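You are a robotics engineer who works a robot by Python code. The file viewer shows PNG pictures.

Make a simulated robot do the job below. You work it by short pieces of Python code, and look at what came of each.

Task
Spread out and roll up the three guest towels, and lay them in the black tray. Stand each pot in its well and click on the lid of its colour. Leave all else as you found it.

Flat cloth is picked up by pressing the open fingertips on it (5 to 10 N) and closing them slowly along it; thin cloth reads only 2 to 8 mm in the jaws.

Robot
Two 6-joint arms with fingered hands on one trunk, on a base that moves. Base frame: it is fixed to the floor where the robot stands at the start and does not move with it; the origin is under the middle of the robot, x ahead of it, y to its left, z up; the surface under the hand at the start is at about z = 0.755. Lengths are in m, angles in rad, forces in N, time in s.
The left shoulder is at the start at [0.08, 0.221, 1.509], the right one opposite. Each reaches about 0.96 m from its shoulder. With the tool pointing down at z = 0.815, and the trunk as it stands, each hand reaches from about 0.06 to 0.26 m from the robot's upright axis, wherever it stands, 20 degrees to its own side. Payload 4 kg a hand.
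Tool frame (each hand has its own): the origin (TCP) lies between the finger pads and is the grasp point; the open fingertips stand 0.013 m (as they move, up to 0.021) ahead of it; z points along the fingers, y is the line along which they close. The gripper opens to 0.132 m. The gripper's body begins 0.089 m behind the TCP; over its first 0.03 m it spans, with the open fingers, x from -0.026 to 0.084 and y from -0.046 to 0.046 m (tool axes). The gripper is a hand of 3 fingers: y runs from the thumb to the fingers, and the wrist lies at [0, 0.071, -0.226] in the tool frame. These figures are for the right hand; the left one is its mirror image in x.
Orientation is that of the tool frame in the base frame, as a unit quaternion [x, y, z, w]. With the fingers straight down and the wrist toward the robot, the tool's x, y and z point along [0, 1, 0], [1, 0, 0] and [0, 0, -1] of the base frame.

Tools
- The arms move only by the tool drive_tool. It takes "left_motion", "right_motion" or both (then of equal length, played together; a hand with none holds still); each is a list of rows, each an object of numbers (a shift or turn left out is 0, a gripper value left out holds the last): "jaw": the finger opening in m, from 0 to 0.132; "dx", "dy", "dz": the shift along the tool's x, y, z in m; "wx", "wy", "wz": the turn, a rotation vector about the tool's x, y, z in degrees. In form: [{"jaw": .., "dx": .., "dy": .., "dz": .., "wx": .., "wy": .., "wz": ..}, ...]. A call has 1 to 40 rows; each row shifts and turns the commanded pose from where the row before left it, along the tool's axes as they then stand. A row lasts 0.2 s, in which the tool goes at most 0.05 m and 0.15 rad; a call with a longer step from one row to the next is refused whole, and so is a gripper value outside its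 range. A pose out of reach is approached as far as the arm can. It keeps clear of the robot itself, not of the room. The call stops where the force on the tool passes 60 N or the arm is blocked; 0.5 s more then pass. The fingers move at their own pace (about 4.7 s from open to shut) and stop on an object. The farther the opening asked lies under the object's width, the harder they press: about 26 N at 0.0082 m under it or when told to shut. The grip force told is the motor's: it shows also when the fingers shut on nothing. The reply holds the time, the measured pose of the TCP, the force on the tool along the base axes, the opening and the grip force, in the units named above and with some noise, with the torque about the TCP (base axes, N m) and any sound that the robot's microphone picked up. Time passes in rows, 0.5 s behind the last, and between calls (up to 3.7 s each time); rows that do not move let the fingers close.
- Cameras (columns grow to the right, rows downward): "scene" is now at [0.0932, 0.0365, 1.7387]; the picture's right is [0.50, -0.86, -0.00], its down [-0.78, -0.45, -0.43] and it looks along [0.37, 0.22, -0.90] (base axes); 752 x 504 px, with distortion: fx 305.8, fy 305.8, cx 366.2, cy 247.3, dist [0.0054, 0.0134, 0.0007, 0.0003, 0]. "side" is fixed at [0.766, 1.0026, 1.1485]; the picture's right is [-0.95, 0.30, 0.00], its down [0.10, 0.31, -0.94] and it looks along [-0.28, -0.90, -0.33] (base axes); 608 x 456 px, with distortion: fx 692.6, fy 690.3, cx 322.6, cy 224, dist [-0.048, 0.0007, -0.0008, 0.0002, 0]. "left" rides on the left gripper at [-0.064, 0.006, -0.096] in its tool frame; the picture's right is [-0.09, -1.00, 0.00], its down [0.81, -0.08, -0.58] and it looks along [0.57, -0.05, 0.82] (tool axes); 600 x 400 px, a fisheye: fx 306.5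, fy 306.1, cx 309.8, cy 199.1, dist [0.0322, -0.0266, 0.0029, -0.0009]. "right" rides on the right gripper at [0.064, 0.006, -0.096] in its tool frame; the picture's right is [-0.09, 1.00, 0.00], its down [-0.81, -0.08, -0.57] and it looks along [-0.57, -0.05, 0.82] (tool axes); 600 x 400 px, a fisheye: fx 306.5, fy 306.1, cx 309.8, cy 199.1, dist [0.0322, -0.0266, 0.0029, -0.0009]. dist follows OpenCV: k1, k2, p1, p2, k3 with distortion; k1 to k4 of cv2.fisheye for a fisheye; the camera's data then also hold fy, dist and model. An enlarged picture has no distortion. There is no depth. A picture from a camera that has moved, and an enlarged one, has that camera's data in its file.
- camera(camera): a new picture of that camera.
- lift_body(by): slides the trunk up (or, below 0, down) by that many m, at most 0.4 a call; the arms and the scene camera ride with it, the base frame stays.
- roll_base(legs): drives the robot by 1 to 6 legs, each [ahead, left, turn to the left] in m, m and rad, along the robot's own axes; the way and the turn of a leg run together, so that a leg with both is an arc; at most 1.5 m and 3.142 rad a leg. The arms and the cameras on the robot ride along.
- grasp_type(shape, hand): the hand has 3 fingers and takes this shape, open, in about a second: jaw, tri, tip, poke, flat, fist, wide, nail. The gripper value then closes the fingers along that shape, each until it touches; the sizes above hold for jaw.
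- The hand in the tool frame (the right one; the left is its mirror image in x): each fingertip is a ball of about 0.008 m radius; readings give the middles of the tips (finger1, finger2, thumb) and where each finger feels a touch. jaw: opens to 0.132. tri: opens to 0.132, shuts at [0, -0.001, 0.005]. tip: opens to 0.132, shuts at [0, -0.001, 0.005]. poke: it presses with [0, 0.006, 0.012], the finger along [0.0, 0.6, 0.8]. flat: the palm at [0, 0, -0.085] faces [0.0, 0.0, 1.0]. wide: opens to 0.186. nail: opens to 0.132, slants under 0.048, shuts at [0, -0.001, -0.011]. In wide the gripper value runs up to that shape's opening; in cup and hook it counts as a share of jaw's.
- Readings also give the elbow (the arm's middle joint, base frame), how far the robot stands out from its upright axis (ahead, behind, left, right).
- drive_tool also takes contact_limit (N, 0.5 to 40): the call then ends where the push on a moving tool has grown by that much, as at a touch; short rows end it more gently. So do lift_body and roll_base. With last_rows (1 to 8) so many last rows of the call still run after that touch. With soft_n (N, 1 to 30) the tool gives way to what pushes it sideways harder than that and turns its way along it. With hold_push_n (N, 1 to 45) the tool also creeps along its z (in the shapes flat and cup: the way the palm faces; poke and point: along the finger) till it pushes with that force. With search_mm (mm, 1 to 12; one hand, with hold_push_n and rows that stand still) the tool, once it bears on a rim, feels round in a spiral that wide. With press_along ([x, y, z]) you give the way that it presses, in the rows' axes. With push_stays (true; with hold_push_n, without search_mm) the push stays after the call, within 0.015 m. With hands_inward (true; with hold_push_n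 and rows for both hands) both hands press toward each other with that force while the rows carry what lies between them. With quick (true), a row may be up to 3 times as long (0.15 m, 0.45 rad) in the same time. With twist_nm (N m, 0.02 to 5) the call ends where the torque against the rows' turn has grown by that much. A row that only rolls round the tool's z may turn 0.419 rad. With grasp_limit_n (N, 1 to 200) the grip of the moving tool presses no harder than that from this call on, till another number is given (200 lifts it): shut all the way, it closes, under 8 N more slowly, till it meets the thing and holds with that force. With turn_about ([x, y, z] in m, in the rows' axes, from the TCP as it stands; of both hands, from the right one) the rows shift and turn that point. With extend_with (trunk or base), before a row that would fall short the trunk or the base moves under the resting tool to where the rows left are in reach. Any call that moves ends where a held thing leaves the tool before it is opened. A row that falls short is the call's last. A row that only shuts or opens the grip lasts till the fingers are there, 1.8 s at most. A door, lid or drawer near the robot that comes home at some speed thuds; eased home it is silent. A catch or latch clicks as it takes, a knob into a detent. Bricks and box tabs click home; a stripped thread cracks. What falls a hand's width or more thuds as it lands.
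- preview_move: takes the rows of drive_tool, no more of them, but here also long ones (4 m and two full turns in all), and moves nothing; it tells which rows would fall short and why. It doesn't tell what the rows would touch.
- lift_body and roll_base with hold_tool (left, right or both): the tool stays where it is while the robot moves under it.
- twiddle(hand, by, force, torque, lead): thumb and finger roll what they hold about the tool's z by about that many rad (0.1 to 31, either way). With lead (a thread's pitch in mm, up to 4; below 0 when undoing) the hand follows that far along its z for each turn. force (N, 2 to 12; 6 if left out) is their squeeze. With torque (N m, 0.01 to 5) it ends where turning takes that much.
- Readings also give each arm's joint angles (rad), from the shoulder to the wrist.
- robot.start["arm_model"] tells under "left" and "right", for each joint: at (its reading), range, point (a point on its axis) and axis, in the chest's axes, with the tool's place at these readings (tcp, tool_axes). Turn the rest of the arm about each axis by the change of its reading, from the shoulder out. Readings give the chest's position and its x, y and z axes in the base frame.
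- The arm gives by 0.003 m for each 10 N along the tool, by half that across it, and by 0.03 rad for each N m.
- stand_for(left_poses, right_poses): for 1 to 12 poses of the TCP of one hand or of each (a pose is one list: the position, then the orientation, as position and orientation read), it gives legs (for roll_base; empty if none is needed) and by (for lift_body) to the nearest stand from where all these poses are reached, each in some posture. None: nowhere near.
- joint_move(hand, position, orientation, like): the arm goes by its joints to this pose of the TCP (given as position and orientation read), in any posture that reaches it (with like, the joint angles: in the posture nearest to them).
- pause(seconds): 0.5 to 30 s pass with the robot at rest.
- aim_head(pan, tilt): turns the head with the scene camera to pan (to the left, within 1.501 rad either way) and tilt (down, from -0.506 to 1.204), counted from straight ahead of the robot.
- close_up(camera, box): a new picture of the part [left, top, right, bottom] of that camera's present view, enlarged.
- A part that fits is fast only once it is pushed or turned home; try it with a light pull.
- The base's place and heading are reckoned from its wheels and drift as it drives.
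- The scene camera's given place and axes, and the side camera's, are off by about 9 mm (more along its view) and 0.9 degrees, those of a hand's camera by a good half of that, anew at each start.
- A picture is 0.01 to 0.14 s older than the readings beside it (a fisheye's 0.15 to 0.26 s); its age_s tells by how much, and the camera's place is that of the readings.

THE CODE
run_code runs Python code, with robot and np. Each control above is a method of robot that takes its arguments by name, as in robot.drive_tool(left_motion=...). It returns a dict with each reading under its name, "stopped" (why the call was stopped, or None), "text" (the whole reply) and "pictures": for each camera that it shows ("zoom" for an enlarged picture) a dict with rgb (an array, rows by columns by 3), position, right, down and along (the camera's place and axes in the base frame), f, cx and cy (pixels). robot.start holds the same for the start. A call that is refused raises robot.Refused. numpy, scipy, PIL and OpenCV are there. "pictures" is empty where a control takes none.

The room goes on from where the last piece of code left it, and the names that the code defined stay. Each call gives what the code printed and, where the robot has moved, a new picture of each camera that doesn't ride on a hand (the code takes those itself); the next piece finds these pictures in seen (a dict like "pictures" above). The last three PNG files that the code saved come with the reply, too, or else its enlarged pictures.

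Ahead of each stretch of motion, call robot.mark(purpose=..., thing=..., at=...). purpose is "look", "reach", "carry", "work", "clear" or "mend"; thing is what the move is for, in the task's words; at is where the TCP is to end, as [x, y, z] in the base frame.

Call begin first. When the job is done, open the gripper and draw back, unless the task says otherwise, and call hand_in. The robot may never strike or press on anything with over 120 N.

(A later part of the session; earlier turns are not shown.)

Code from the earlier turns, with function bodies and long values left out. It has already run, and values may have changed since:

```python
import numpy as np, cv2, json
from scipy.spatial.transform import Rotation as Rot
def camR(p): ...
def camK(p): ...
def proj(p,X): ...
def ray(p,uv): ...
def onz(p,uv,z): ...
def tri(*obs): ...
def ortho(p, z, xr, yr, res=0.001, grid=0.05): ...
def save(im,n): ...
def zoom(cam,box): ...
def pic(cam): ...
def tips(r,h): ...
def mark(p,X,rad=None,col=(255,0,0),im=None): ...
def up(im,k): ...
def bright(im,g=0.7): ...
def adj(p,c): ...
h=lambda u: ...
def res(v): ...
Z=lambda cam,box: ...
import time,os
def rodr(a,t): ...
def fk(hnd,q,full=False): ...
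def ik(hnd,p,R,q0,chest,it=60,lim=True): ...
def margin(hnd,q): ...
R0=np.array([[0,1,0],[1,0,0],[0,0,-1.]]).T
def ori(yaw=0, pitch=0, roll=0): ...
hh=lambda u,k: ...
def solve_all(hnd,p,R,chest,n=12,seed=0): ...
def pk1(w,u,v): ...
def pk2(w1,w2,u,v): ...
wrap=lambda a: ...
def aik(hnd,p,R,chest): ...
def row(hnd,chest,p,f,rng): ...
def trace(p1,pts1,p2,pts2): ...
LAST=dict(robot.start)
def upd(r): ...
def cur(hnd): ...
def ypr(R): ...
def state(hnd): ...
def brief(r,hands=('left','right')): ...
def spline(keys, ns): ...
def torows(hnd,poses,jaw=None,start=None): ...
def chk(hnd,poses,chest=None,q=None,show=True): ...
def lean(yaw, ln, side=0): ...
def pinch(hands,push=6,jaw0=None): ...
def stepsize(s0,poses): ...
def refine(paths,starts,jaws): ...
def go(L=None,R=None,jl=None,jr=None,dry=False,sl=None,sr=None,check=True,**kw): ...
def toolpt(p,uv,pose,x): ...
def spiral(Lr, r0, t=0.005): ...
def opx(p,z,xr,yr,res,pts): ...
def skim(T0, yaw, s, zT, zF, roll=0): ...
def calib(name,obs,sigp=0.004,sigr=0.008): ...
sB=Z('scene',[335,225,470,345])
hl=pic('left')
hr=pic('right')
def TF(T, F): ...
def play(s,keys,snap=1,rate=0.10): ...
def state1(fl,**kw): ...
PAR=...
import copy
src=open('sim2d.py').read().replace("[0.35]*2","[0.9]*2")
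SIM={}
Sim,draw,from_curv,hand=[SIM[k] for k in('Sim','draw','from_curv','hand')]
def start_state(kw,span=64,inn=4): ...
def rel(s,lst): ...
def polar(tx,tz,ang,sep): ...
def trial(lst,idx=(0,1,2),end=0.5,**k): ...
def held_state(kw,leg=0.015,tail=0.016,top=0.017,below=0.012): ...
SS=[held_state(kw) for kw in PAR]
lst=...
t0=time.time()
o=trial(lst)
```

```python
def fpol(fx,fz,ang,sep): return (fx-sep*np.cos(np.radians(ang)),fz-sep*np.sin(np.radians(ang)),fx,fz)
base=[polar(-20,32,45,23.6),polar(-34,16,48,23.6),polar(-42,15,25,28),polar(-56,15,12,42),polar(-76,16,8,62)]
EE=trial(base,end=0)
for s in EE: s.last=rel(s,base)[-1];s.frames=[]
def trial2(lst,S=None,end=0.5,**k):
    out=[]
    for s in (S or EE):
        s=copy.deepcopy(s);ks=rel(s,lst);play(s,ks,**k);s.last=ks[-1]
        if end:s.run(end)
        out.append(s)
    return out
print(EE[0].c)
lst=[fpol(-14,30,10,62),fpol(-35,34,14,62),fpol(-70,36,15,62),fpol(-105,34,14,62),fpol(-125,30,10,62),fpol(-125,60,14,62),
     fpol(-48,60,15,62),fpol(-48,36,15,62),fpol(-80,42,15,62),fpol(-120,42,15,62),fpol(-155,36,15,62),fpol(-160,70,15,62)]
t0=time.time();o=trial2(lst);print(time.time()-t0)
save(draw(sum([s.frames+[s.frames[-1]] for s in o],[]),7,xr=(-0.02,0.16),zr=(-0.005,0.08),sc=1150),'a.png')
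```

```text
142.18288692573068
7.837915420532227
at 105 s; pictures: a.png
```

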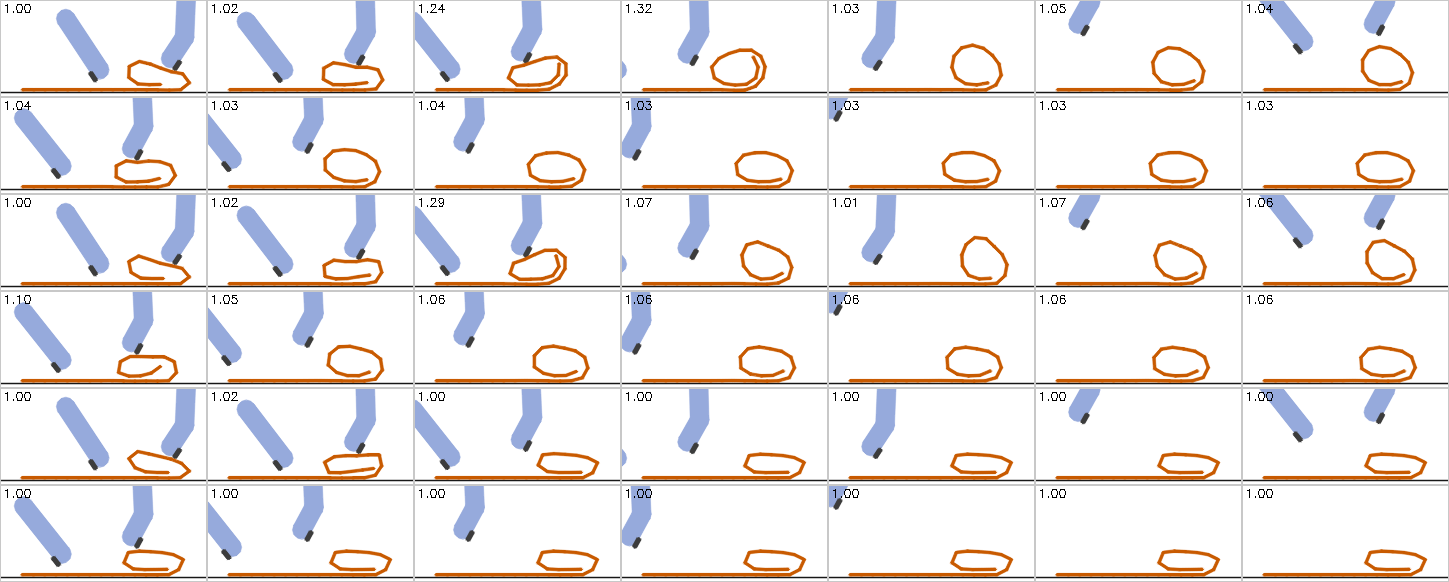

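```python
R0S=trial2([polar(-76,45,14,62)],end=0.4)
for s in R0S: s.frames=[];i=np.argmax(s.X[:,0]);print(s.X[:,0].max()*1e3-s.c,s.X[s.X[:,1]>0.012,0].min()*1e3-s.c,s.X[:,1].max()*1e3)
def sweep(h1,h2,x0=28,ang=66,sep=62):
    return [polar(x0,55,ang,sep),polar(x0,h1,ang,sep),polar(x0-50,h2,ang,sep),polar(x0-100,h2,ang,sep),polar(x0-150,h2,ang,sep),polar(x0-200,h2,ang,sep),polar(x0-230,h2-3,ang,sep),polar(x0-230,70,ang,sep)]
t0=time.time();fr=[]
for h1,h2 in((28,34),(26,30)):
    o=trial2(sweep(h1,h2),R0S,rate=0.15);fr+=sum([s.frames for s in o],[])
print(time.time()-t0)
save(draw(fr,9,xr=(-0.05,0.18),zr=(-0.005,0.08),sc=720),'a.png')
```

```text
-0.02738710201623462 -49.96531925214401 30.18467519342879
0.5070494689868212 -52.447199435169836 26.151167148640344
-0.8171150672775127 -53.72739036588392 21.568475145276164
11.685051918029785
at 105 s; pictures: a.png
```

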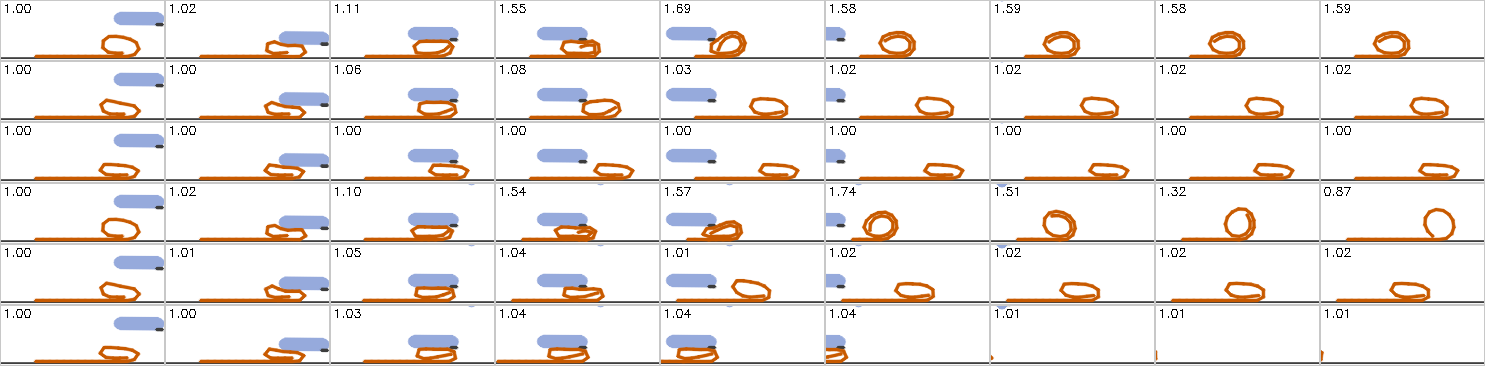

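```python
def band(s):
    m=s.X[:,1]>0.0125;return s.X[m,0].min()*1e3-s.c-2.4,s.X[:,0].max()*1e3-s.c+2.4,s.X[:,1].max()*1e3+2.4
def flip_keys(xf,xb,sq=10,Rm=46,zf=12,zend=30):
    tx=xf-8.5;R0_=xb+9-tx;tz=13.3
    ks=[(tx-2,55,xb+13,55),(tx-2,tz,xb+13,zf),(tx,tz,xb+9-sq*0.5,zf+1),polar(tx,tz,10,R0_-sq),polar(tx,tz,28,(R0_-sq+Rm)/2),polar(tx+1,tz,46,Rm+2),polar(tx+1,tz+0.5,58,Rm)]
    px=tx+12
    ks+=[fpol(px-6,tz+Rm-8,52,Rm),fpol(px-24,tz+Rm-16,32,Rm+3),fpol(px-32,zend,16,Rm+8),fpol(px-32,zend+35,16,Rm+14)]
    return ks
def doflip(S,**k):
    out=[]
    for s in S:
        xf,xb,hh_=band(s);s=copy.deepcopy(s);s.frames=[];ks=[TF((s.c+a,b),(s.c+c,d)) for a,b,c,d in flip_keys(xf,xb,**k)]
        s.sf=None;play(s,ks);s.last=ks[-1];s.run(0.5);out.append(s)
    return out
t0=time.time();F1=doflip(R0S);print(time.time()-t0,[band(s) for s in F1])
save(draw(sum([s.frames+[s.frames[-1]] for s in F1],[]),6,xr=(-0.01,0.17),zr=(-0.005,0.08),sc=1300),'a.png')
```

```text
5.0485780239105225 [(np.float64(-134.29684738647958), np.float64(-52.71671264533408), np.float64(36.64154750934246)), (np.float64(-131.86522520570816), np.float64(-55.00825151085312), np.float64(39.55767909021255)), (np.float64(-130.32884138245987), np.float64(-54.50186613427656), np.float64(41.52437167307647))]
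at 105 s; pictures: a.png
```

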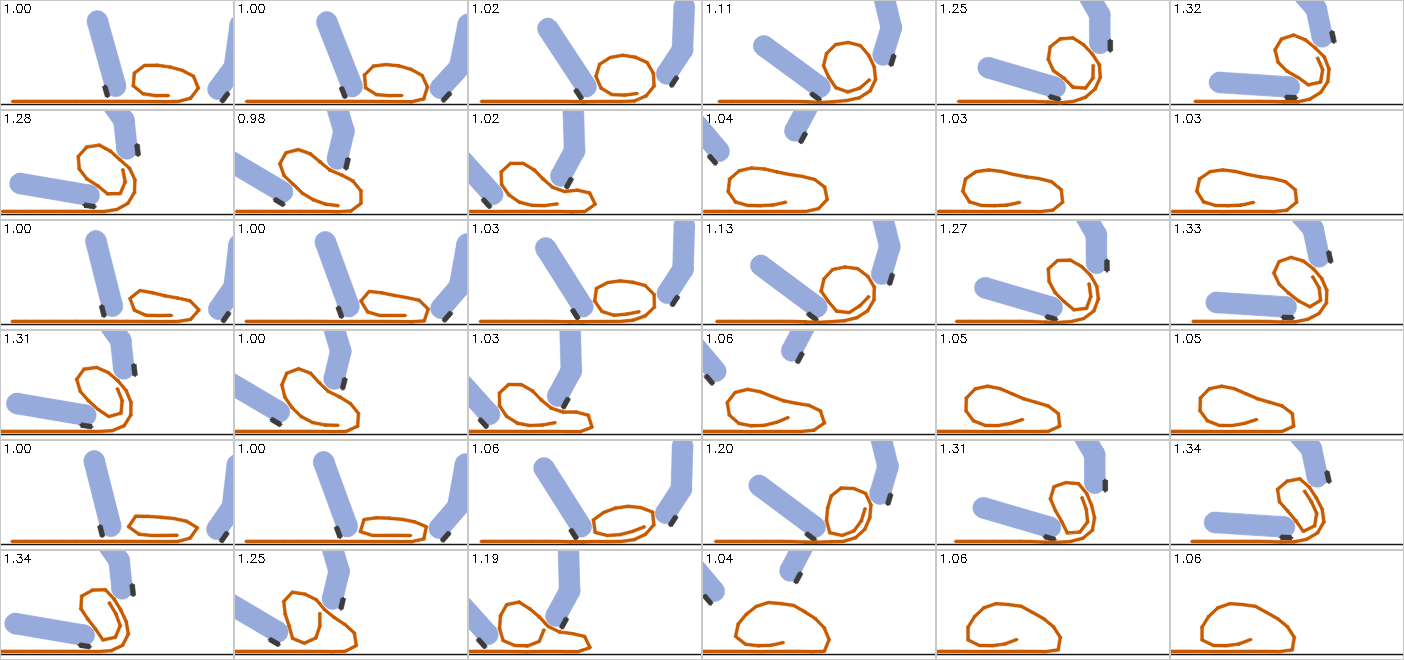

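```python
open('simb.py','w').write('''
import numpy as np,copy
OP=np.array([0,0.05,0.132])
FJ=np.array([[[.0374,-.0385],[.024,-.009],[.007,.005]],[[.0546,-.0443],[.048,-.0113],[.033,.005]],[[.0583,-.0489],[.07,-.0171],[.074,.005]]])
TJ=np.array([[[-.0425,-.0405],[-.009,.004]],[[-.0541,-.0456],[-.034,.004]],[[-.0586,-.0488],[-.075,.004]]])
PJ=np.concatenate([FJ,TJ],1)@np.array([1,-1j])
RAD=np.array([.008,.008,.008,.0015,.0015])
def handb(k):
    op=k[:,3];i=(op>=0.05).astype(int);f=((op-OP[i])/(OP[i+1]-OP[i]))[:,None]
    P=(PJ[i]*(1-f)+PJ[i+1]*f)*np.exp(1j*np.radians(k[:,2]))[:,None]+(k[:,0]+1j*k[:,1])[:,None]
    dF=P[:,2]-P[:,1];dF/=abs(dF);dT=P[:,4]-P[:,3];dT/=abs(dT);nF=P[:,2]+1j*dF*.008;nT=P[:,4]-1j*dT*.008
    return np.stack([P[:,0],P[:,1],P[:,3],nF-.002*dF,nT-.002*dT],1),np.stack([P[:,1],P[:,2],P[:,4],nF+.0055*dF,nT+.0055*dT],1)
class SB:
    ARR=['X','V','par','sg','sc','sf','tp']
    def __init__(s,X,par,L=0.245):
        s.X=np.array(X,complex);s.B,s.N=s.X.shape;s.V=np.zeros_like(s.X);s.ds=L/(s.N-1);s.par=np.array(par,float)  # Lg,kf,mu_c,mu_t,mu_f
        s.sg=np.zeros((s.B,s.N));s.sc=np.zeros((s.B,s.N,s.N-1));s.sf=np.zeros((s.B,5,2*s.N-1));s.tp=np.zeros((s.B,s.N-2));s.frames=[];s.t=0.0048
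    def take(s,idx):
        o=copy.copy(s)
        for a in s.ARR:setattr(o,a,getattr(s,a)[idx].copy())
        o.B=len(o.X);o.frames=[];return o
    def run(s,T,ka=None,kb_=None,snap=True,capf=None):
        dt=3e-4;n=int(T/dt);X,V=s.X,s.V;B,N=s.B,s.N;K=3e5;KS=1e6;C=120.;t=s.t
        kb=(9.81/s.ds**2*s.par[:,0]**3)[:,None];ty=(s.par[:,1]*s.ds/2)[:,None];mt=s.par[:,3][:,None];m=np.ones(N);m[[0,-1]]=.6;g=-9.81j*m
        i=np.arange(N)[:,None];j=np.arange(N-1)[None];ok=(i<j-1)|(i>j+2);M=np.zeros((B,N));Xf=X.reshape(-1);Vf=V.reshape(-1);scf=s.sc.reshape(-1);sff=s.sf.reshape(-1)
        if ka is not None:capf=lambda f:handb(ka+(kb_-ka)*f)
        def acc(F,idx,f):F+=np.bincount(idx,f.real,B*N)+1j*np.bincount(idx,f.imag,B*N)
        for it in range(n):
            E=X[:,1:]-X[:,:-1];l=abs(E);Tn=E/l;dV=(V[:,1:]-V[:,:-1])*Tn.conj();th=np.angle(Tn[:,1:]*Tn[:,:-1].conj());om=dV.imag/l
            s.tp=np.clip(s.tp,th-ty,th+ty);M[:,1:-1]=kb*(th+2*(th-s.tp)+0.0012*(om[:,1:]-om[:,:-1]))
            f=(KS*(l-s.ds)+200*dV.real+1j*(M[:,:-1]-M[:,1:])/l)*Tn
            F=g-6*V;F[:,:-1]+=f;F[:,1:]-=f
            p=t/2-X.imag;fn=np.maximum(K*p-C*V.imag,0)*(p>0);lim=mt*fn;s.sg=np.clip(s.sg+V.real*dt*K,-lim,lim);F+=1j*fn-np.clip(s.sg+C*V.real,-lim,lim)
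            Ff=F.reshape(-1)
            if it%25==0:
                mid=(X[:,1:]+X[:,:-1])/2;D=X[:,:,None]-mid[:,None];b,I,J=np.nonzero(ok&(D.real**2+D.imag**2<(0.0095)**2));ii=b*N+I;jj=b*N+J;si=(b*N+I)*(N-1)+J;mc=s.par[b,2]
                if capf is not None:
                    a0,b0=capf(it/n);a1,b1=capf(min(1,(it+25)/n));va=(a1-a0)/(25*dt);vb=(b1-b0)/(25*dt)
                    P=np.concatenate([X,mid],1);e=(b0-a0)[:,:,None];r=P[:,None]-a0[:,:,None];al=np.clip((r*e.conj()).real/abs(e)**2,0,1)
                    bb,cc,pp=np.nonzero(abs(r-al*e)<RAD[:a0.shape[1],None]+t/2+0.003);n1=bb*N+np.where(pp<N,pp,pp-N);n2=n1+(pp>=N);fi=(bb*5+cc)*(2*N-1)+pp
                    A0,B0,VA,VB=a0[bb,cc],b0[bb,cc],va[bb,cc],vb[bb,cc];rr=RAD[cc]+t/2;mf=s.par[bb,4]*np.where(cc>2,0.65,1)
            if len(ii):
                e=Xf[jj+1]-Xf[jj];r=Xf[ii]-Xf[jj];a=(r*e.conj()).real/(e.real**2+e.imag**2);w=np.where((a<0)|(a>1),.5,1.);a=np.clip(a,0,1);d=r-a*e;dn=abs(d)+1e-9;nn=d/dn
                rv=(Vf[ii]-Vf[jj]*(1-a)-Vf[jj+1]*a)*nn.conj();p=t-dn;fn=np.maximum(.5*K*p-.5*C*rv.real,0)*(p>0)*w;lim=mc*fn
                sc=np.clip(scf[si]+.5*K*rv.imag*dt,-lim,lim);scf[si]=sc;ff=(fn-1j*np.clip(sc+.5*C*rv.imag,-lim,lim))*nn
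                acc(Ff,np.concatenate([ii,jj,jj+1]),np.concatenate([ff,-ff*(1-a),-ff*a]))
            if capf is not None and len(n1):
                tau=(it%25)*dt;A=A0+VA*tau;e=B0+VB*tau-A;r=(Xf[n1]+Xf[n2])/2-A;a=np.clip((r*e.conj()).real/(e.real**2+e.imag**2),0,1);d=r-a*e;dn=abs(d)+1e-9;nn=d/dn;p=rr-dn
                rv=((Vf[n1]+Vf[n2])/2-VA-a*(VB-VA))*nn.conj();fn=np.maximum(K*p-C*rv.real,0)*(p>0);lim=mf*fn
                sf=np.clip(sff[fi]+K*rv.imag*dt,-lim,lim);sff[fi]=sf;ff=(fn-1j*np.clip(sf+C*rv.imag,-lim,lim))*nn/2
                acc(Ff,np.concatenate([n1,n2]),np.concatenate([ff,ff]))
            V+=F/m*dt;X+=V*dt
        if snap:s.frames.append((X.copy(),None if capf is None else capf(1.)))
        return s
    def play(s,keys,T=0.22):
        for k in range(keys.shape[1]-1):s.run(T if np.isscalar(T) else T[k],keys[:,k],keys[:,k+1])
        return s
    def turns(s):
        E=np.diff(s.X,axis=1);return np.angle(E[:,1:]*E[:,:-1].conj()).sum(1)/2/np.pi
    def show(s,b):
        c2=lambda z:np.stack([z.real,z.imag],-1)
        return [(c2(X[b]),None if c is None else np.stack([c2(c[0][b]),c2(c[1][b])],1)) for X,c in s.frames]
''')
SIMB={};exec(open('simb.py').read(),SIMB);SB,handb=SIMB['SB'],SIMB['handb']
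PS=np.array([[0.0225,25,1.0,0.5,1.2],[0.021,40,0.7,0.4,1.0],[0.02,50,1.2,0.6,1.5],[0.018,90,1.0,0.5,1.2]])
def FK(fx,fz,ang,sep):
    # finger ball centre (mm), lean (deg), tip separation (mm) -> keys
    l=np.radians(ang);return np.stack([(fx-sep/2*np.cos(l)-4.5*np.sin(l))/1e3,(fz-sep/2*np.sin(l)+4.5*np.cos(l))/1e3,ang+0*fx,(sep-16.5)/1e3+0*fx],-1)
X0=from_curv([(0.245-0.034-0.030-0.026-0.026,0),(0.034,np.pi),(0.030,0),(0.026,np.pi),(0.026,0)],L=0.245)@np.array([1,1j])
E0=SB(np.tile(X0,(4,1)),PS).run(0.6)
big=E0.take(np.arange(96)%4);t0=time.time();k=FK(np.full(96,140.),np.full(96,14.),np.zeros(96),np.full(96,70.));big.run(0.3,k,k+[-0.01,0,0,0]);print(time.time()-t0)
print(E0.turns(),E0.X.real.max(1),E0.X.imag.max(1))
```

```text
0.3691885471343994
[1.0031 1.0034 1.0033 1.0039] [0.1398 0.1399 0.1402 0.1405] [0.0303 0.0293 0.0283 0.0289]
at 105 s; pictures: none, as the robot has not moved
```

```python
def legal(Q):
    Q=Q.copy();Q[...,2]=np.clip(Q[...,2],-3,62);Q[...,3]=np.clip(Q[...,3],22,105);Q[...,1]=np.maximum(Q[...,1],11)
    for it in range(3):
        k=FK(*np.moveaxis(Q,-1,0));a,b=handb(k.reshape(-1,4))
        low=np.minimum(np.minimum(a[:,2].imag-0.0148,b[:,2].imag-0.013),np.minimum(a[:,4].imag,b[:,4].imag)-0.0052).reshape(Q.shape[:-1])*1e3
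        Q[...,2]-=np.degrees(np.maximum(-low,0)/Q[...,3])
    Q[...,1]+=np.maximum(-3-Q[...,2],0)/57*Q[...,3];Q[...,2]=np.maximum(Q[...,2],-3)
    return Q
def rollout(S,Qs,rng=None,T=0.16,end=0.6,pre=True):
    n=len(Qs);m=S.B;s=S.take(np.tile(np.arange(m),n));Q=np.repeat(legal(Qs),m,0)
    if pre:
        q=Q[:,:1].copy();q[...,1]+=40;Q=np.concatenate([q,Q],1)
    q=Q[:,-1:].copy();q[...,1]+=35;Q=np.concatenate([Q,q],1)
    Q[...,0]+=(s.X.real.max(1)*1e3+2.4)[:,None] if not hasattr(S,'ref') else np.tile(S.ref,n)[:,None]
    if rng is not None:Q[...,0]+=rng.normal(0,2,(len(Q),1));Q[...,1]+=np.abs(rng.normal(0,0.8,(len(Q),1)))
    x0=s.X[:,0].real.copy();s.play(FK(*np.moveaxis(Q,-1,0)),T);s.held=s.turns();s.run(end);s.slide=s.X[:,0].real-x0
    return s
def winding(s):
    # turns about the roll's centre
    c=s.X[:,-14:].mean(1)[:,None];a=np.angle((s.X[:,1:]-c)/(s.X[:,:-1]-c));near=abs(s.X[:,1:]-c)<0.045;return (a*near).sum(1)/2/np.pi
def score(s): return np.nan_to_num(0.5*s.turns()+0.5*winding(s)-4*np.maximum(abs(s.slide)-0.02,0),nan=-1)
def cem(S,Q0,sig,gens,n=40,seed=0,sc=score,**kw):
    rng=np.random.default_rng(seed);mu=np.array(Q0,float);sd=np.ones_like(mu)*sig;log=[]
    for g in range(gens):
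        z=rng.normal(size=(n,)+mu.shape);z=(z+np.roll(z,1,1))/1.414;Qs=legal(mu+sd*z);Qs[0]=legal(mu)
        s=rollout(S,Qs,rng,**kw);r=sc(s).reshape(n,-1);J=0.7*r.mean(1)+0.3*r.min(1)-0.0002*np.abs(np.diff(Qs,2,axis=1)).sum((1,2))
        o=np.argsort(-J)[:n//5];w=np.log(len(o)+.5)-np.log(np.arange(len(o))+1);w/=w.sum()
        new=np.tensordot(w,Qs[o],1);sd=np.sqrt(0.8*sd**2+0.2*np.tensordot(w,(Qs[o]-mu)**2,1));mu=new;log.append((round(J[0],2),round(J[o[0]],2)))
    print(np.array(log).T);return legal(mu),sd
Qa=np.array([(12,12,-1,76),(3,15,2,66),(-6,28,16,56),(-20,42,36,48),(-34,48,40,52),(-52,48,30,58),(-72,42,20,64),(-90,34,14,66),(-96,28,10,70)],float)
t0=time.time();Qa1,sda=cem(E0,Qa,np.array([6,5,8,6.]),16);print(time.time()-t0);print(np.round(Qa1))
s=rollout(E0,Qa1[None]);print(s.turns(),winding(s))
save(draw(sum([s.show(b)+s.show(b)[-1:] for b in (0,2,3)],[]),6,xr=(-0.01,0.17),zr=(-0.005,0.08),sc=1300),'a.png')
```

```text
[[1.26 1.29 1.4  1.67 1.63 1.41 1.7  1.73 1.73 1.72 1.64 1.59 1.72 1.7
  1.72 1.7 ]
 [1.47 1.69 1.67 1.71 1.71 1.71 1.73 1.76 1.73 1.77 1.72 1.72 1.8  1.72
  1.8  1.75]]
59.57943773269653
[[  15.   12.   -2.   70.]
 [   0.   17.   -1.   64.]
 [ -11.   33.   12.   48.]
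 [ -21.   30.   18.   45.]
 [ -42.   32.   13.   65.]
 [ -60.   41.    1.   65.]
 [ -88.   36.    7.   62.]
 [-111.   26.    7.   63.]
 [ -97.   23.    1.   61.]]
[1.4994 1.5367 1.7651 1.7863] [1.7997 1.956  2.1539 2.1889]
at 105 s; pictures: a.png
```

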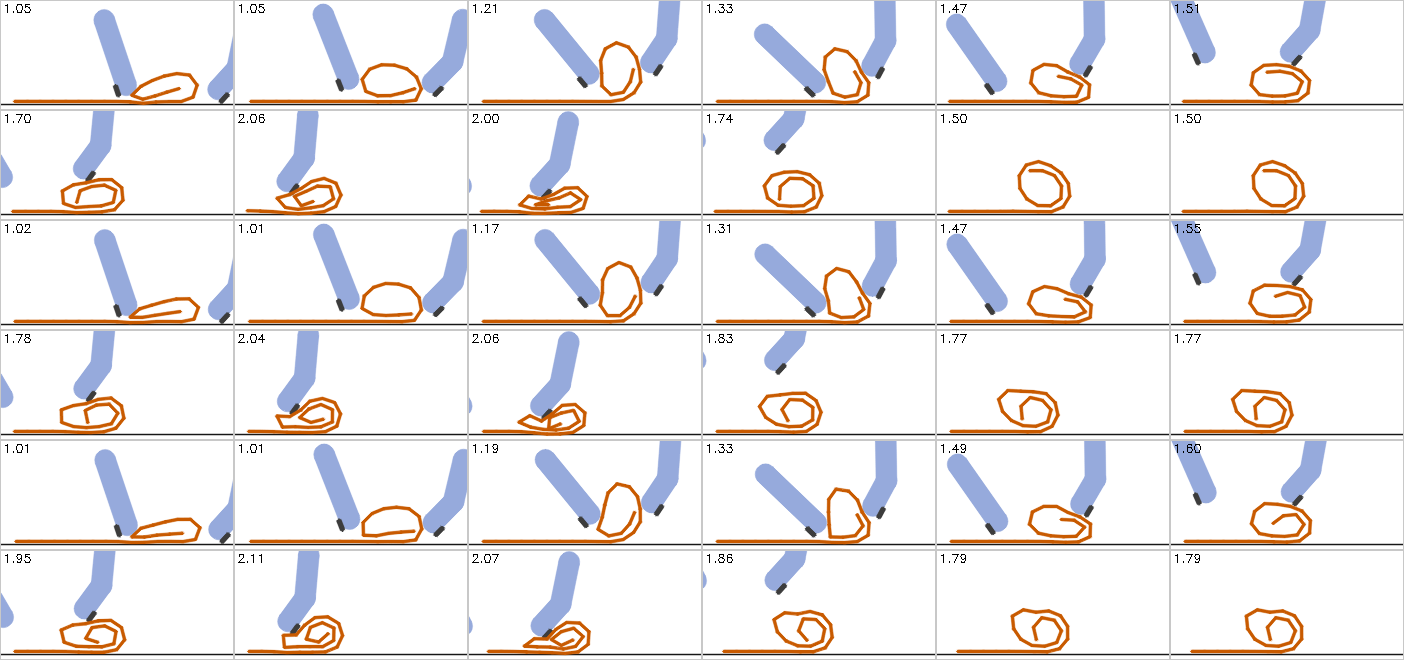

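```python
def pair(x,z,ln,yc=0.445,half=0.072,roll=9,skew=0):
    # both hands side by side, thumbs toward the robot, leaning back by ln and outward by roll
    out=[]
    for sg in(1,-1):
        R=Rot.from_euler('z',skew,degrees=True).as_matrix()@Rot.from_euler('y',-ln,degrees=True).as_matrix()@Rot.from_euler('x',-sg*roll,degrees=True).as_matrix()@R0
        out.append(np.r_[x-sg*half*np.sin(np.radians(skew)),yc+sg*half,z,ypr(R)])
    return out
ch=np.array(LAST['chest position'])
for cz in(1.509,1.54,1.57):
    for x,z,ln,yc in[(0.428,0.775,0,0.487),(0.43,1.0,42,0.46),(0.59,0.80,25,0.44),(0.55,0.775,0,0.44),(0.54,0.79,15,0.44),(0.50,0.775,0,0.44),(0.45,0.775,0,0.44),(0.41,0.79,5,0.44),(0.56,0.785,48,0.44)]:
        s=''
        for hnd,p in zip(('left','right'),pair(x,z,ln,yc)):
            so=[q for q in aik(hnd,p[:3],ori(*p[3:]),np.r_[ch[:2],cz]) if q[4]<0]
            s+=' | '+('%.2f j%d el %.2f'%(margin(hnd,so[0]).min(),margin(hnd,so[0]).argmin(),so[0][2]) if so else 'far')
        print(cz,x,z,ln,s)
def longrow(hnd,s):
    p,R=cur(hnd);d=R.T@(s[:3]-p);w=Rot.from_matrix(R.T@ori(*s[3:6])).as_rotvec(degrees=True)
    return dict(zip(('dx','dy','dz','wx','wy','wz'),map(float,np.r_[d,w])))
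for half,roll in((0.09,0),(0.08,5),(0.072,9),(0.065,12)):
    l,r_=pair(0.44,0.80,10,0.487,half,roll)
    print(half,roll,robot.preview_move(left_motion=[longrow('left',l)],right_motion=[longrow('right',r_)])['text'].split('left fingertips')[0])
```

```text
1.509 0.428 0.775 0  | 0.03 j4 el 1.28 | 0.26 j4 el 1.00
1.509 0.43 1.0 42  | 0.22 j2 el 2.34 | 0.21 j4 el 2.15
1.509 0.59 0.8 25  | 0.40 j4 el 1.22 | 0.50 j4 el 1.04
1.509 0.55 0.775 0  | 0.19 j4 el 0.73 | far
1.509 0.54 0.79 15  | 0.25 j4 el 1.22 | 0.37 j4 el 1.04
1.509 0.5 0.775 0  | 0.10 j4 el 1.01 | 0.26 j4 el 0.79
1.509 0.45 0.775 0  | 0.06 j4 el 1.21 | 0.21 j4 el 1.03
1.509 0.41 0.79 5  | 0.07 j4 el 1.47 | 0.21 j4 el 1.32
1.509 0.56 0.785 48  | 0.91 j4 el 1.39 | 0.95 j4 el 1.23
1.54 0.428 0.775 0  | 0.13 j4 el 1.13 | 0.38 j4 el 0.81
1.54 0.43 1.0 42  | 0.31 j2 el 2.26 | 0.30 j4 el 2.07
1.54 0.59 0.8 25  | 0.50 j4 el 1.07 | 0.62 j4 el 0.87
1.54 0.55 0.775 0  | 0.27 j2 el 0.30 | far
1.54 0.54 0.79 15  | 0.35 j4 el 1.07 | 0.49 j4 el 0.86
1.54 0.5 0.775 0  | 0.23 j4 el 0.81 | 0.43 j4 el 0.48
1.54 0.45 0.775 0  | 0.17 j4 el 1.05 | 0.32 j4 el 0.84
1.54 0.41 0.79 5  | 0.16 j4 el 1.34 | 0.31 j4 el 1.18
1.54 0.56 0.785 48  | 1.01 j4 el 1.24 | 1.03 j2 el 1.07
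1.57 0.428 0.775 0  | 0.25 j4 el 0.96 | 0.47 j2 el 0.51
1.57 0.43 1.0 42  | 0.40 j2 el 2.17 | 0.39 j4 el 1.99
1.57 0.59 0.8 25  | 0.62 j4 el 0.90 | 0.60 j2 el 0.63
1.57 0.55 0.775 0  | far | far
1.57 0.54 0.79 15  | 0.47 j4 el 0.89 | 0.59 j2 el 0.62
1.57 0.5 0.775 0  | 0.40 j4 el 0.52 | far
1.57 0.45 0.775 0  | 0.29 j4 el 0.86 | 0.48 j4 el 0.56
1.57 0.41 0.79 5  | 0.26 j4 el 1.20 | 0.41 j4 el 1.02
1.57 0.56 0.785 48  | 1.04 j2 el 1.08 | 0.84 j2 el 0.88
0.09 0 every row is in reach

0.08 5 every row is in reach

0.072 9 every row is in reach

0.065 12 every row is in reach
at 105 s; pictures: scene, side
```

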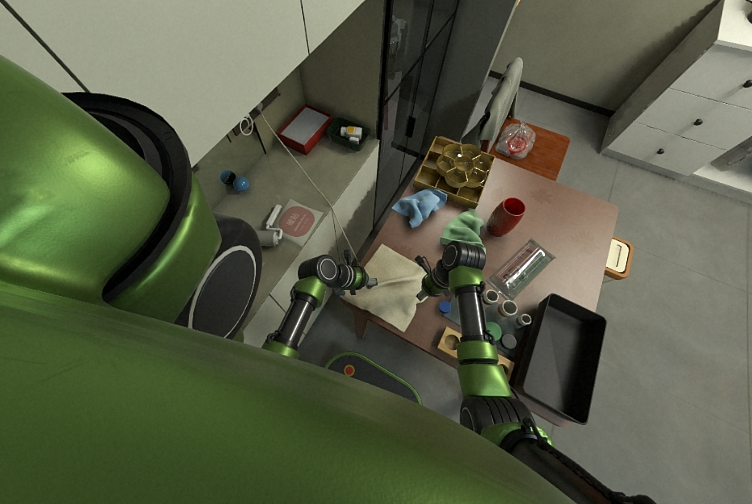

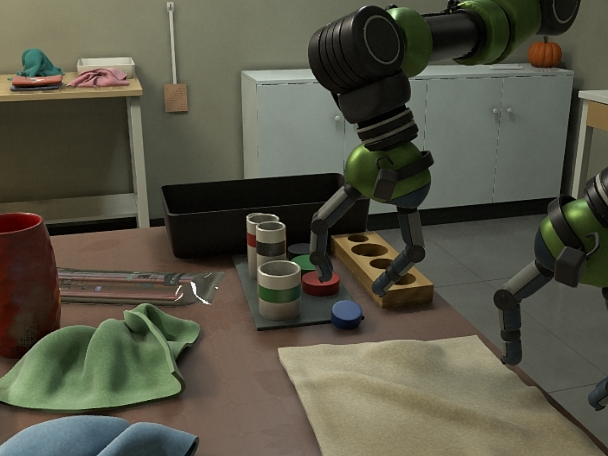

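```python
l,r_=pair(0.429,0.797,2,0.484,0.074,10)
robot.mark(purpose='reach',thing='beige guest towel',at=list(r_[:3]))
L=spline([state('left'),np.r_[0.425,0.572,0.83,lean(50,12,10)],l],[9,7])
R=spline([state('right'),np.r_[0.46,0.385,0.83,lean(-8,10,-8)],r_],[9,7])
go(L,R,0.045,0.045)
sB=Z('scene',[335,235,450,335]);save(up(bright(sB['rgb']),1.3),'c.png')
hl=pic('left');hr=pic('right');save(up(bright(np.vstack([hl['rgb'],hr['rgb']])),1.2),'b.png')
print(tips(LAST,'left'),tips(LAST,'right'))
```

```text
left margin,row,joint (np.float64(-0.03), 14, 4) max step 0.13 end q [ 0.05 -0.06  1.4   0.12 -2.02 -0.1 ]
right margin,row,joint (np.float64(0.2), 12, 4) max step 0.04 end q [-0.6   0.15  1.17  0.49 -1.8   0.52]
17 rows; left hand would fall short: row 14, 16 (row 14: joint 5 at its end (1 is at the shoulder); short by 0.004 m and 0.122 rad; the last pose is in reach with the trunk moved by 0.05 m; with extend_with the robot looks for a place from which the rows are in reach)
left fingertips at the last pose, as now bent (base frame): [[0.47, 0.545, 0.795], [0.47, 0.568, 0.791], [0.387, 0.557, 0.792]]
right fingertips at the last pose, as now bent (base frame): [[0.459, 0.423, 0.795], [0.459, 0.4, 0.791], [0.398, 0.411, 0.792]]
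Traceback (most recent call last):
  File "code67", line 6, in <module>
    go(L,R,0.045,0.045)
    ~~^^^^^^^^^^^^^^^^^
  File "code17", line 24, in go
    raise RuntimeError('would fall short')
RuntimeError: would fall short
at 105 s; pictures: scene, side
```

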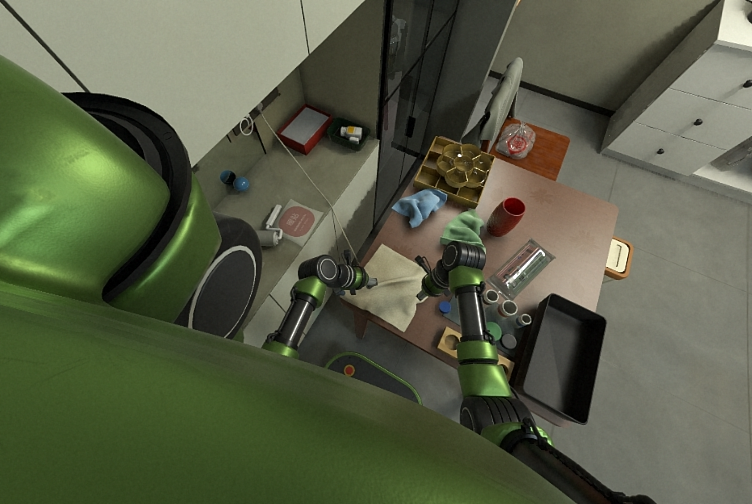

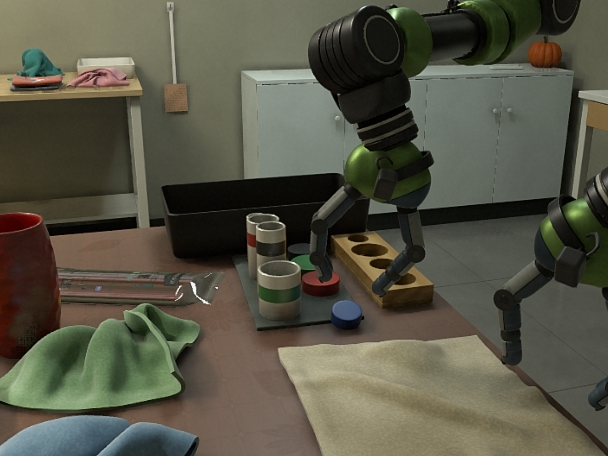

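```python
r=upd(robot.lift_body(by=0.022));print(r['chest position'])
l,r_=pair(0.429,0.795,4,0.484,0.074,10)
L=spline([state('left'),np.r_[0.425,0.572,0.83,lean(50,14,10)],l],[9,7])
R=spline([state('right'),np.r_[0.46,0.385,0.83,lean(-8,10,-8)],r_],[9,7])
go(L,R,0.045,0.045)
sB=Z('scene',[335,235,450,335]);save(up(bright(sB['rgb']),1.3),'c.png')
hl=pic('left');hr=pic('right');save(up(bright(np.vstack([hl['rgb'],hr['rgb']])),1.2),'b.png')
print(tips(LAST,'left'),tips(LAST,'right'))
```

```text
[0.0731, 0.3609, 1.5305]
t 110.3 stopped None
  left [0.4286 0.5582 0.7955] [-0.1 -3.4 -9.9] jaw 0.045 grip 0.0 F [1.1, -0.5, -0.1]
  right [0.4292 0.4101 0.7957] [-0.2 -4.1 10.1] jaw 0.0443 grip 0.0 F [0.6, -0.3, 0.4]
[[0.4596 0.5453 0.7939]
 [0.4592 0.5691 0.7909]
 [0.3964 0.5572 0.7903]] [[0.4592 0.4217 0.7951]
 [0.4597 0.4002 0.7917]
 [0.3984 0.411  0.7896]]
at 110 s; pictures: scene, side, c.png, b.png
```

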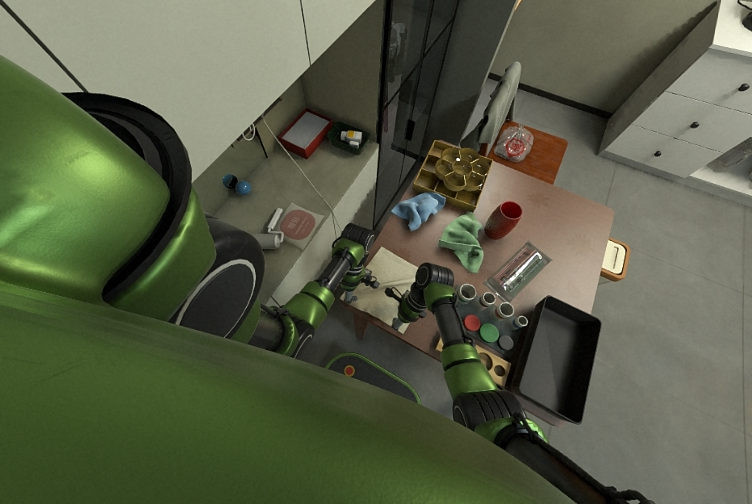

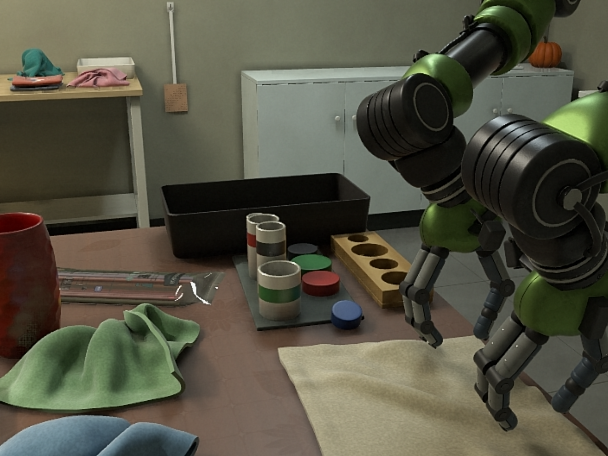

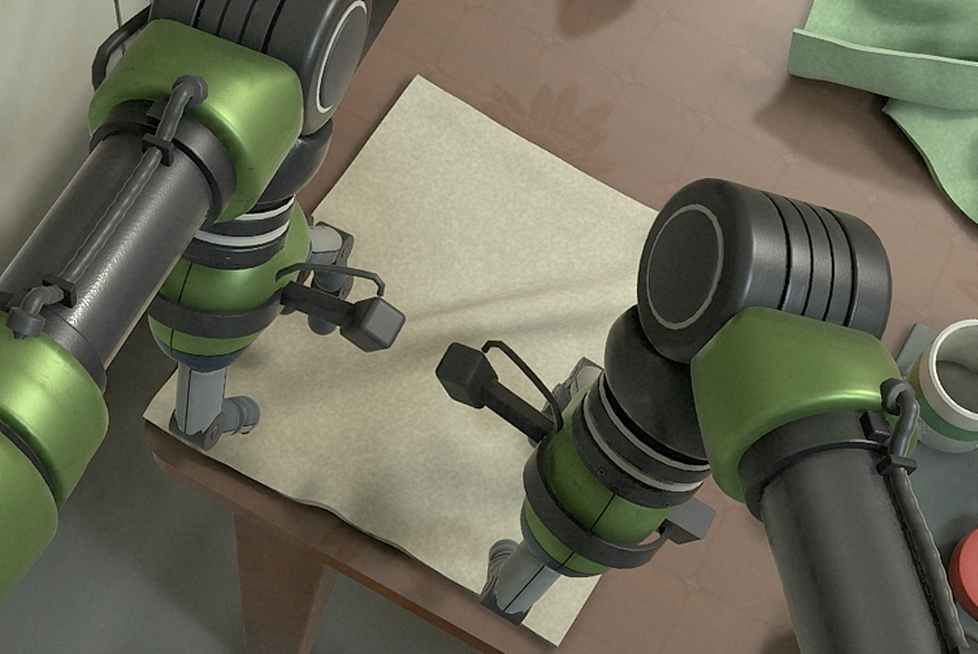

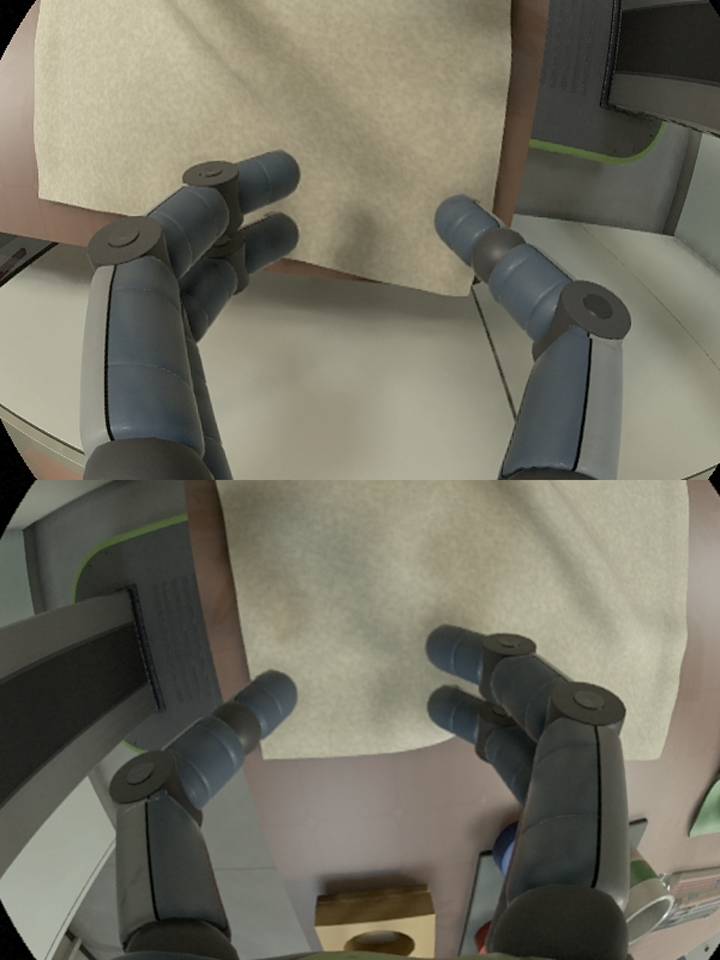

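```python
l,r_=pair(0.430,0.7765,3,0.484,0.072,9)
go(spline([state('left'),l],[3]),spline([state('right'),r_],[3]))
rows=[{'dz':0.0}]*3+[{'jaw':0.0},{'dz':0.0}]
r=upd(robot.drive_tool(left_motion=rows,right_motion=rows,hold_push_n=5));brief(r);print(r['left_fingertips'],r['right_fingertips'])
sB=Z('scene',[335,255,430,335]);save(up(bright(sB['rgb']),1.3),'c.png')
hl=pic('left');hr=pic('right');save(up(bright(np.vstack([hl['rgb'],hr['rgb']])),1.2),'b.png')
```

```text
t 111.4 stopped None
  left [0.4299 0.5556 0.7759] [ 0.  -3.7 -9.2] jaw 0.045 grip 0.1 F [0.9, -0.2, 0.3]
  right [0.4303 0.4119 0.7762] [ 0.2 -2.9  9.1] jaw 0.0443 grip 0.2 F [0.0, 0.0, 0.5]
t 115.3 stopped None
  left [0.4312 0.5551 0.7728] [ 0.1 -3.8 -9.2] jaw 0.0 grip 26.5 F [1.3, -0.4, 3.1]
  right [0.4307 0.4133 0.7733] [ 0.2 -3.1  9.2] jaw 0.0 grip 25.9 F [0.4, 0.6, 4.6]
[[-0.0117, 0.0069, 0.0059], [0.0122, 0.0075, 0.0049], [-0.0003, -0.0073, 0.0038]] [[0.0123, 0.0028, 0.004], [-0.0121, 0.0088, 0.005], [0.0005, -0.0025, 0.0007]]
at 115 s; pictures: scene, side, c.png, b.png
```

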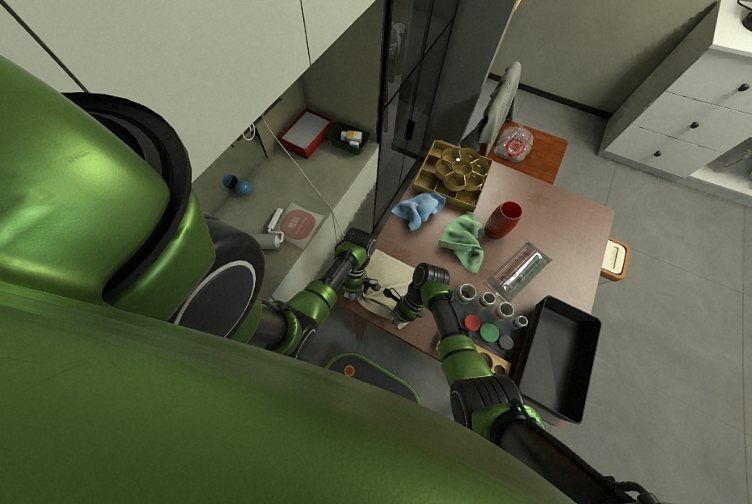

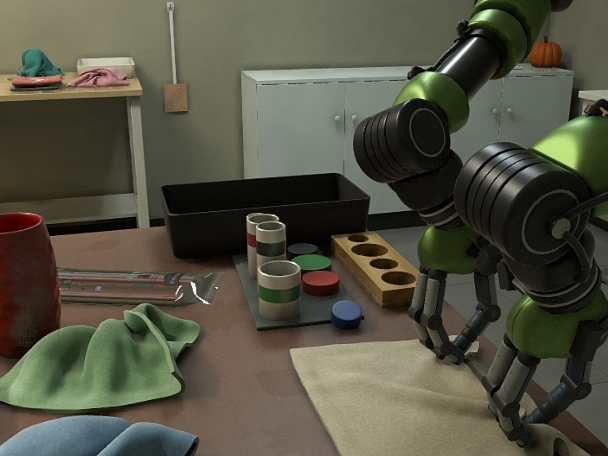

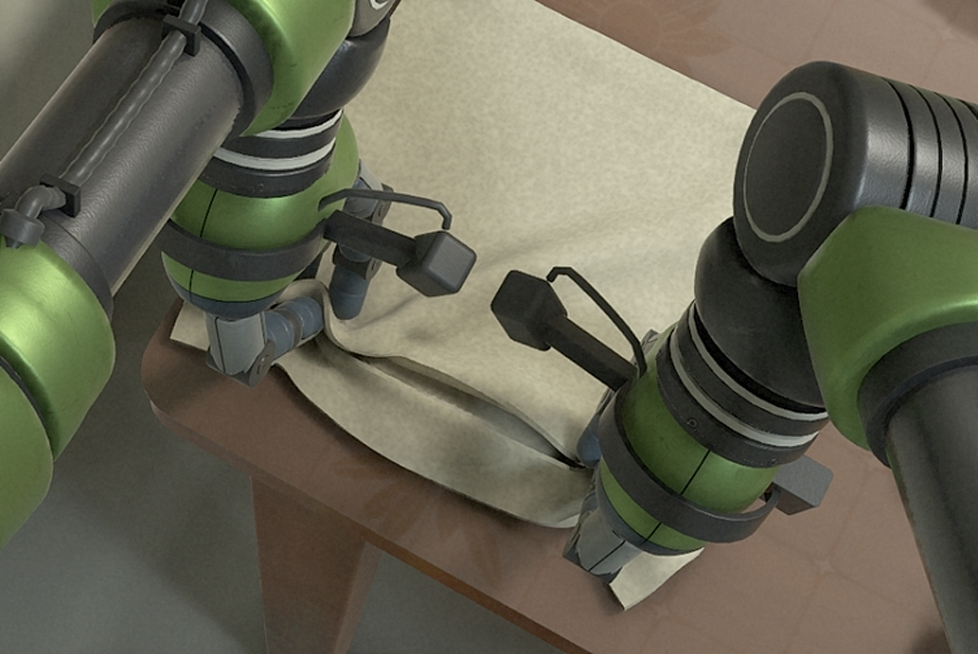

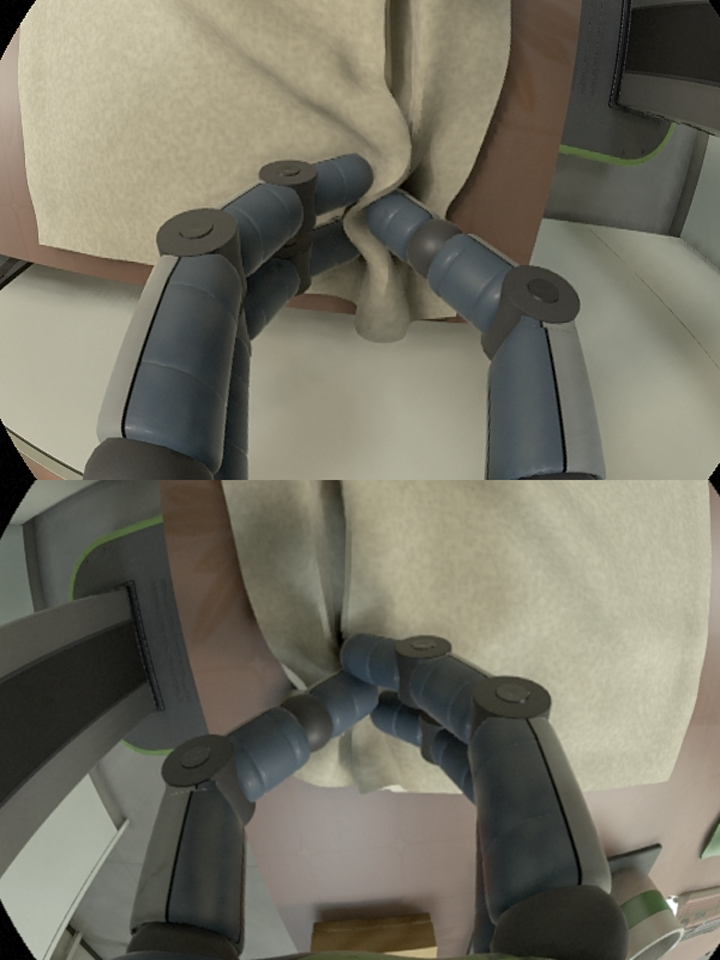

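```python
sC=Z('side',[400,310,560,456]);save(up(bright(sC['rgb']),1.5),'a.png')
hz=zoom('right',[170,30,400,290]);save(up(bright(hz['rgb']),1.4),'b.png')
hz=zoom('left',[260,0,460,200]);save(up(bright(hz['rgb']),1.2),'c.png')
```

```text
at 115 s; pictures: a.png, b.png, c.png
```

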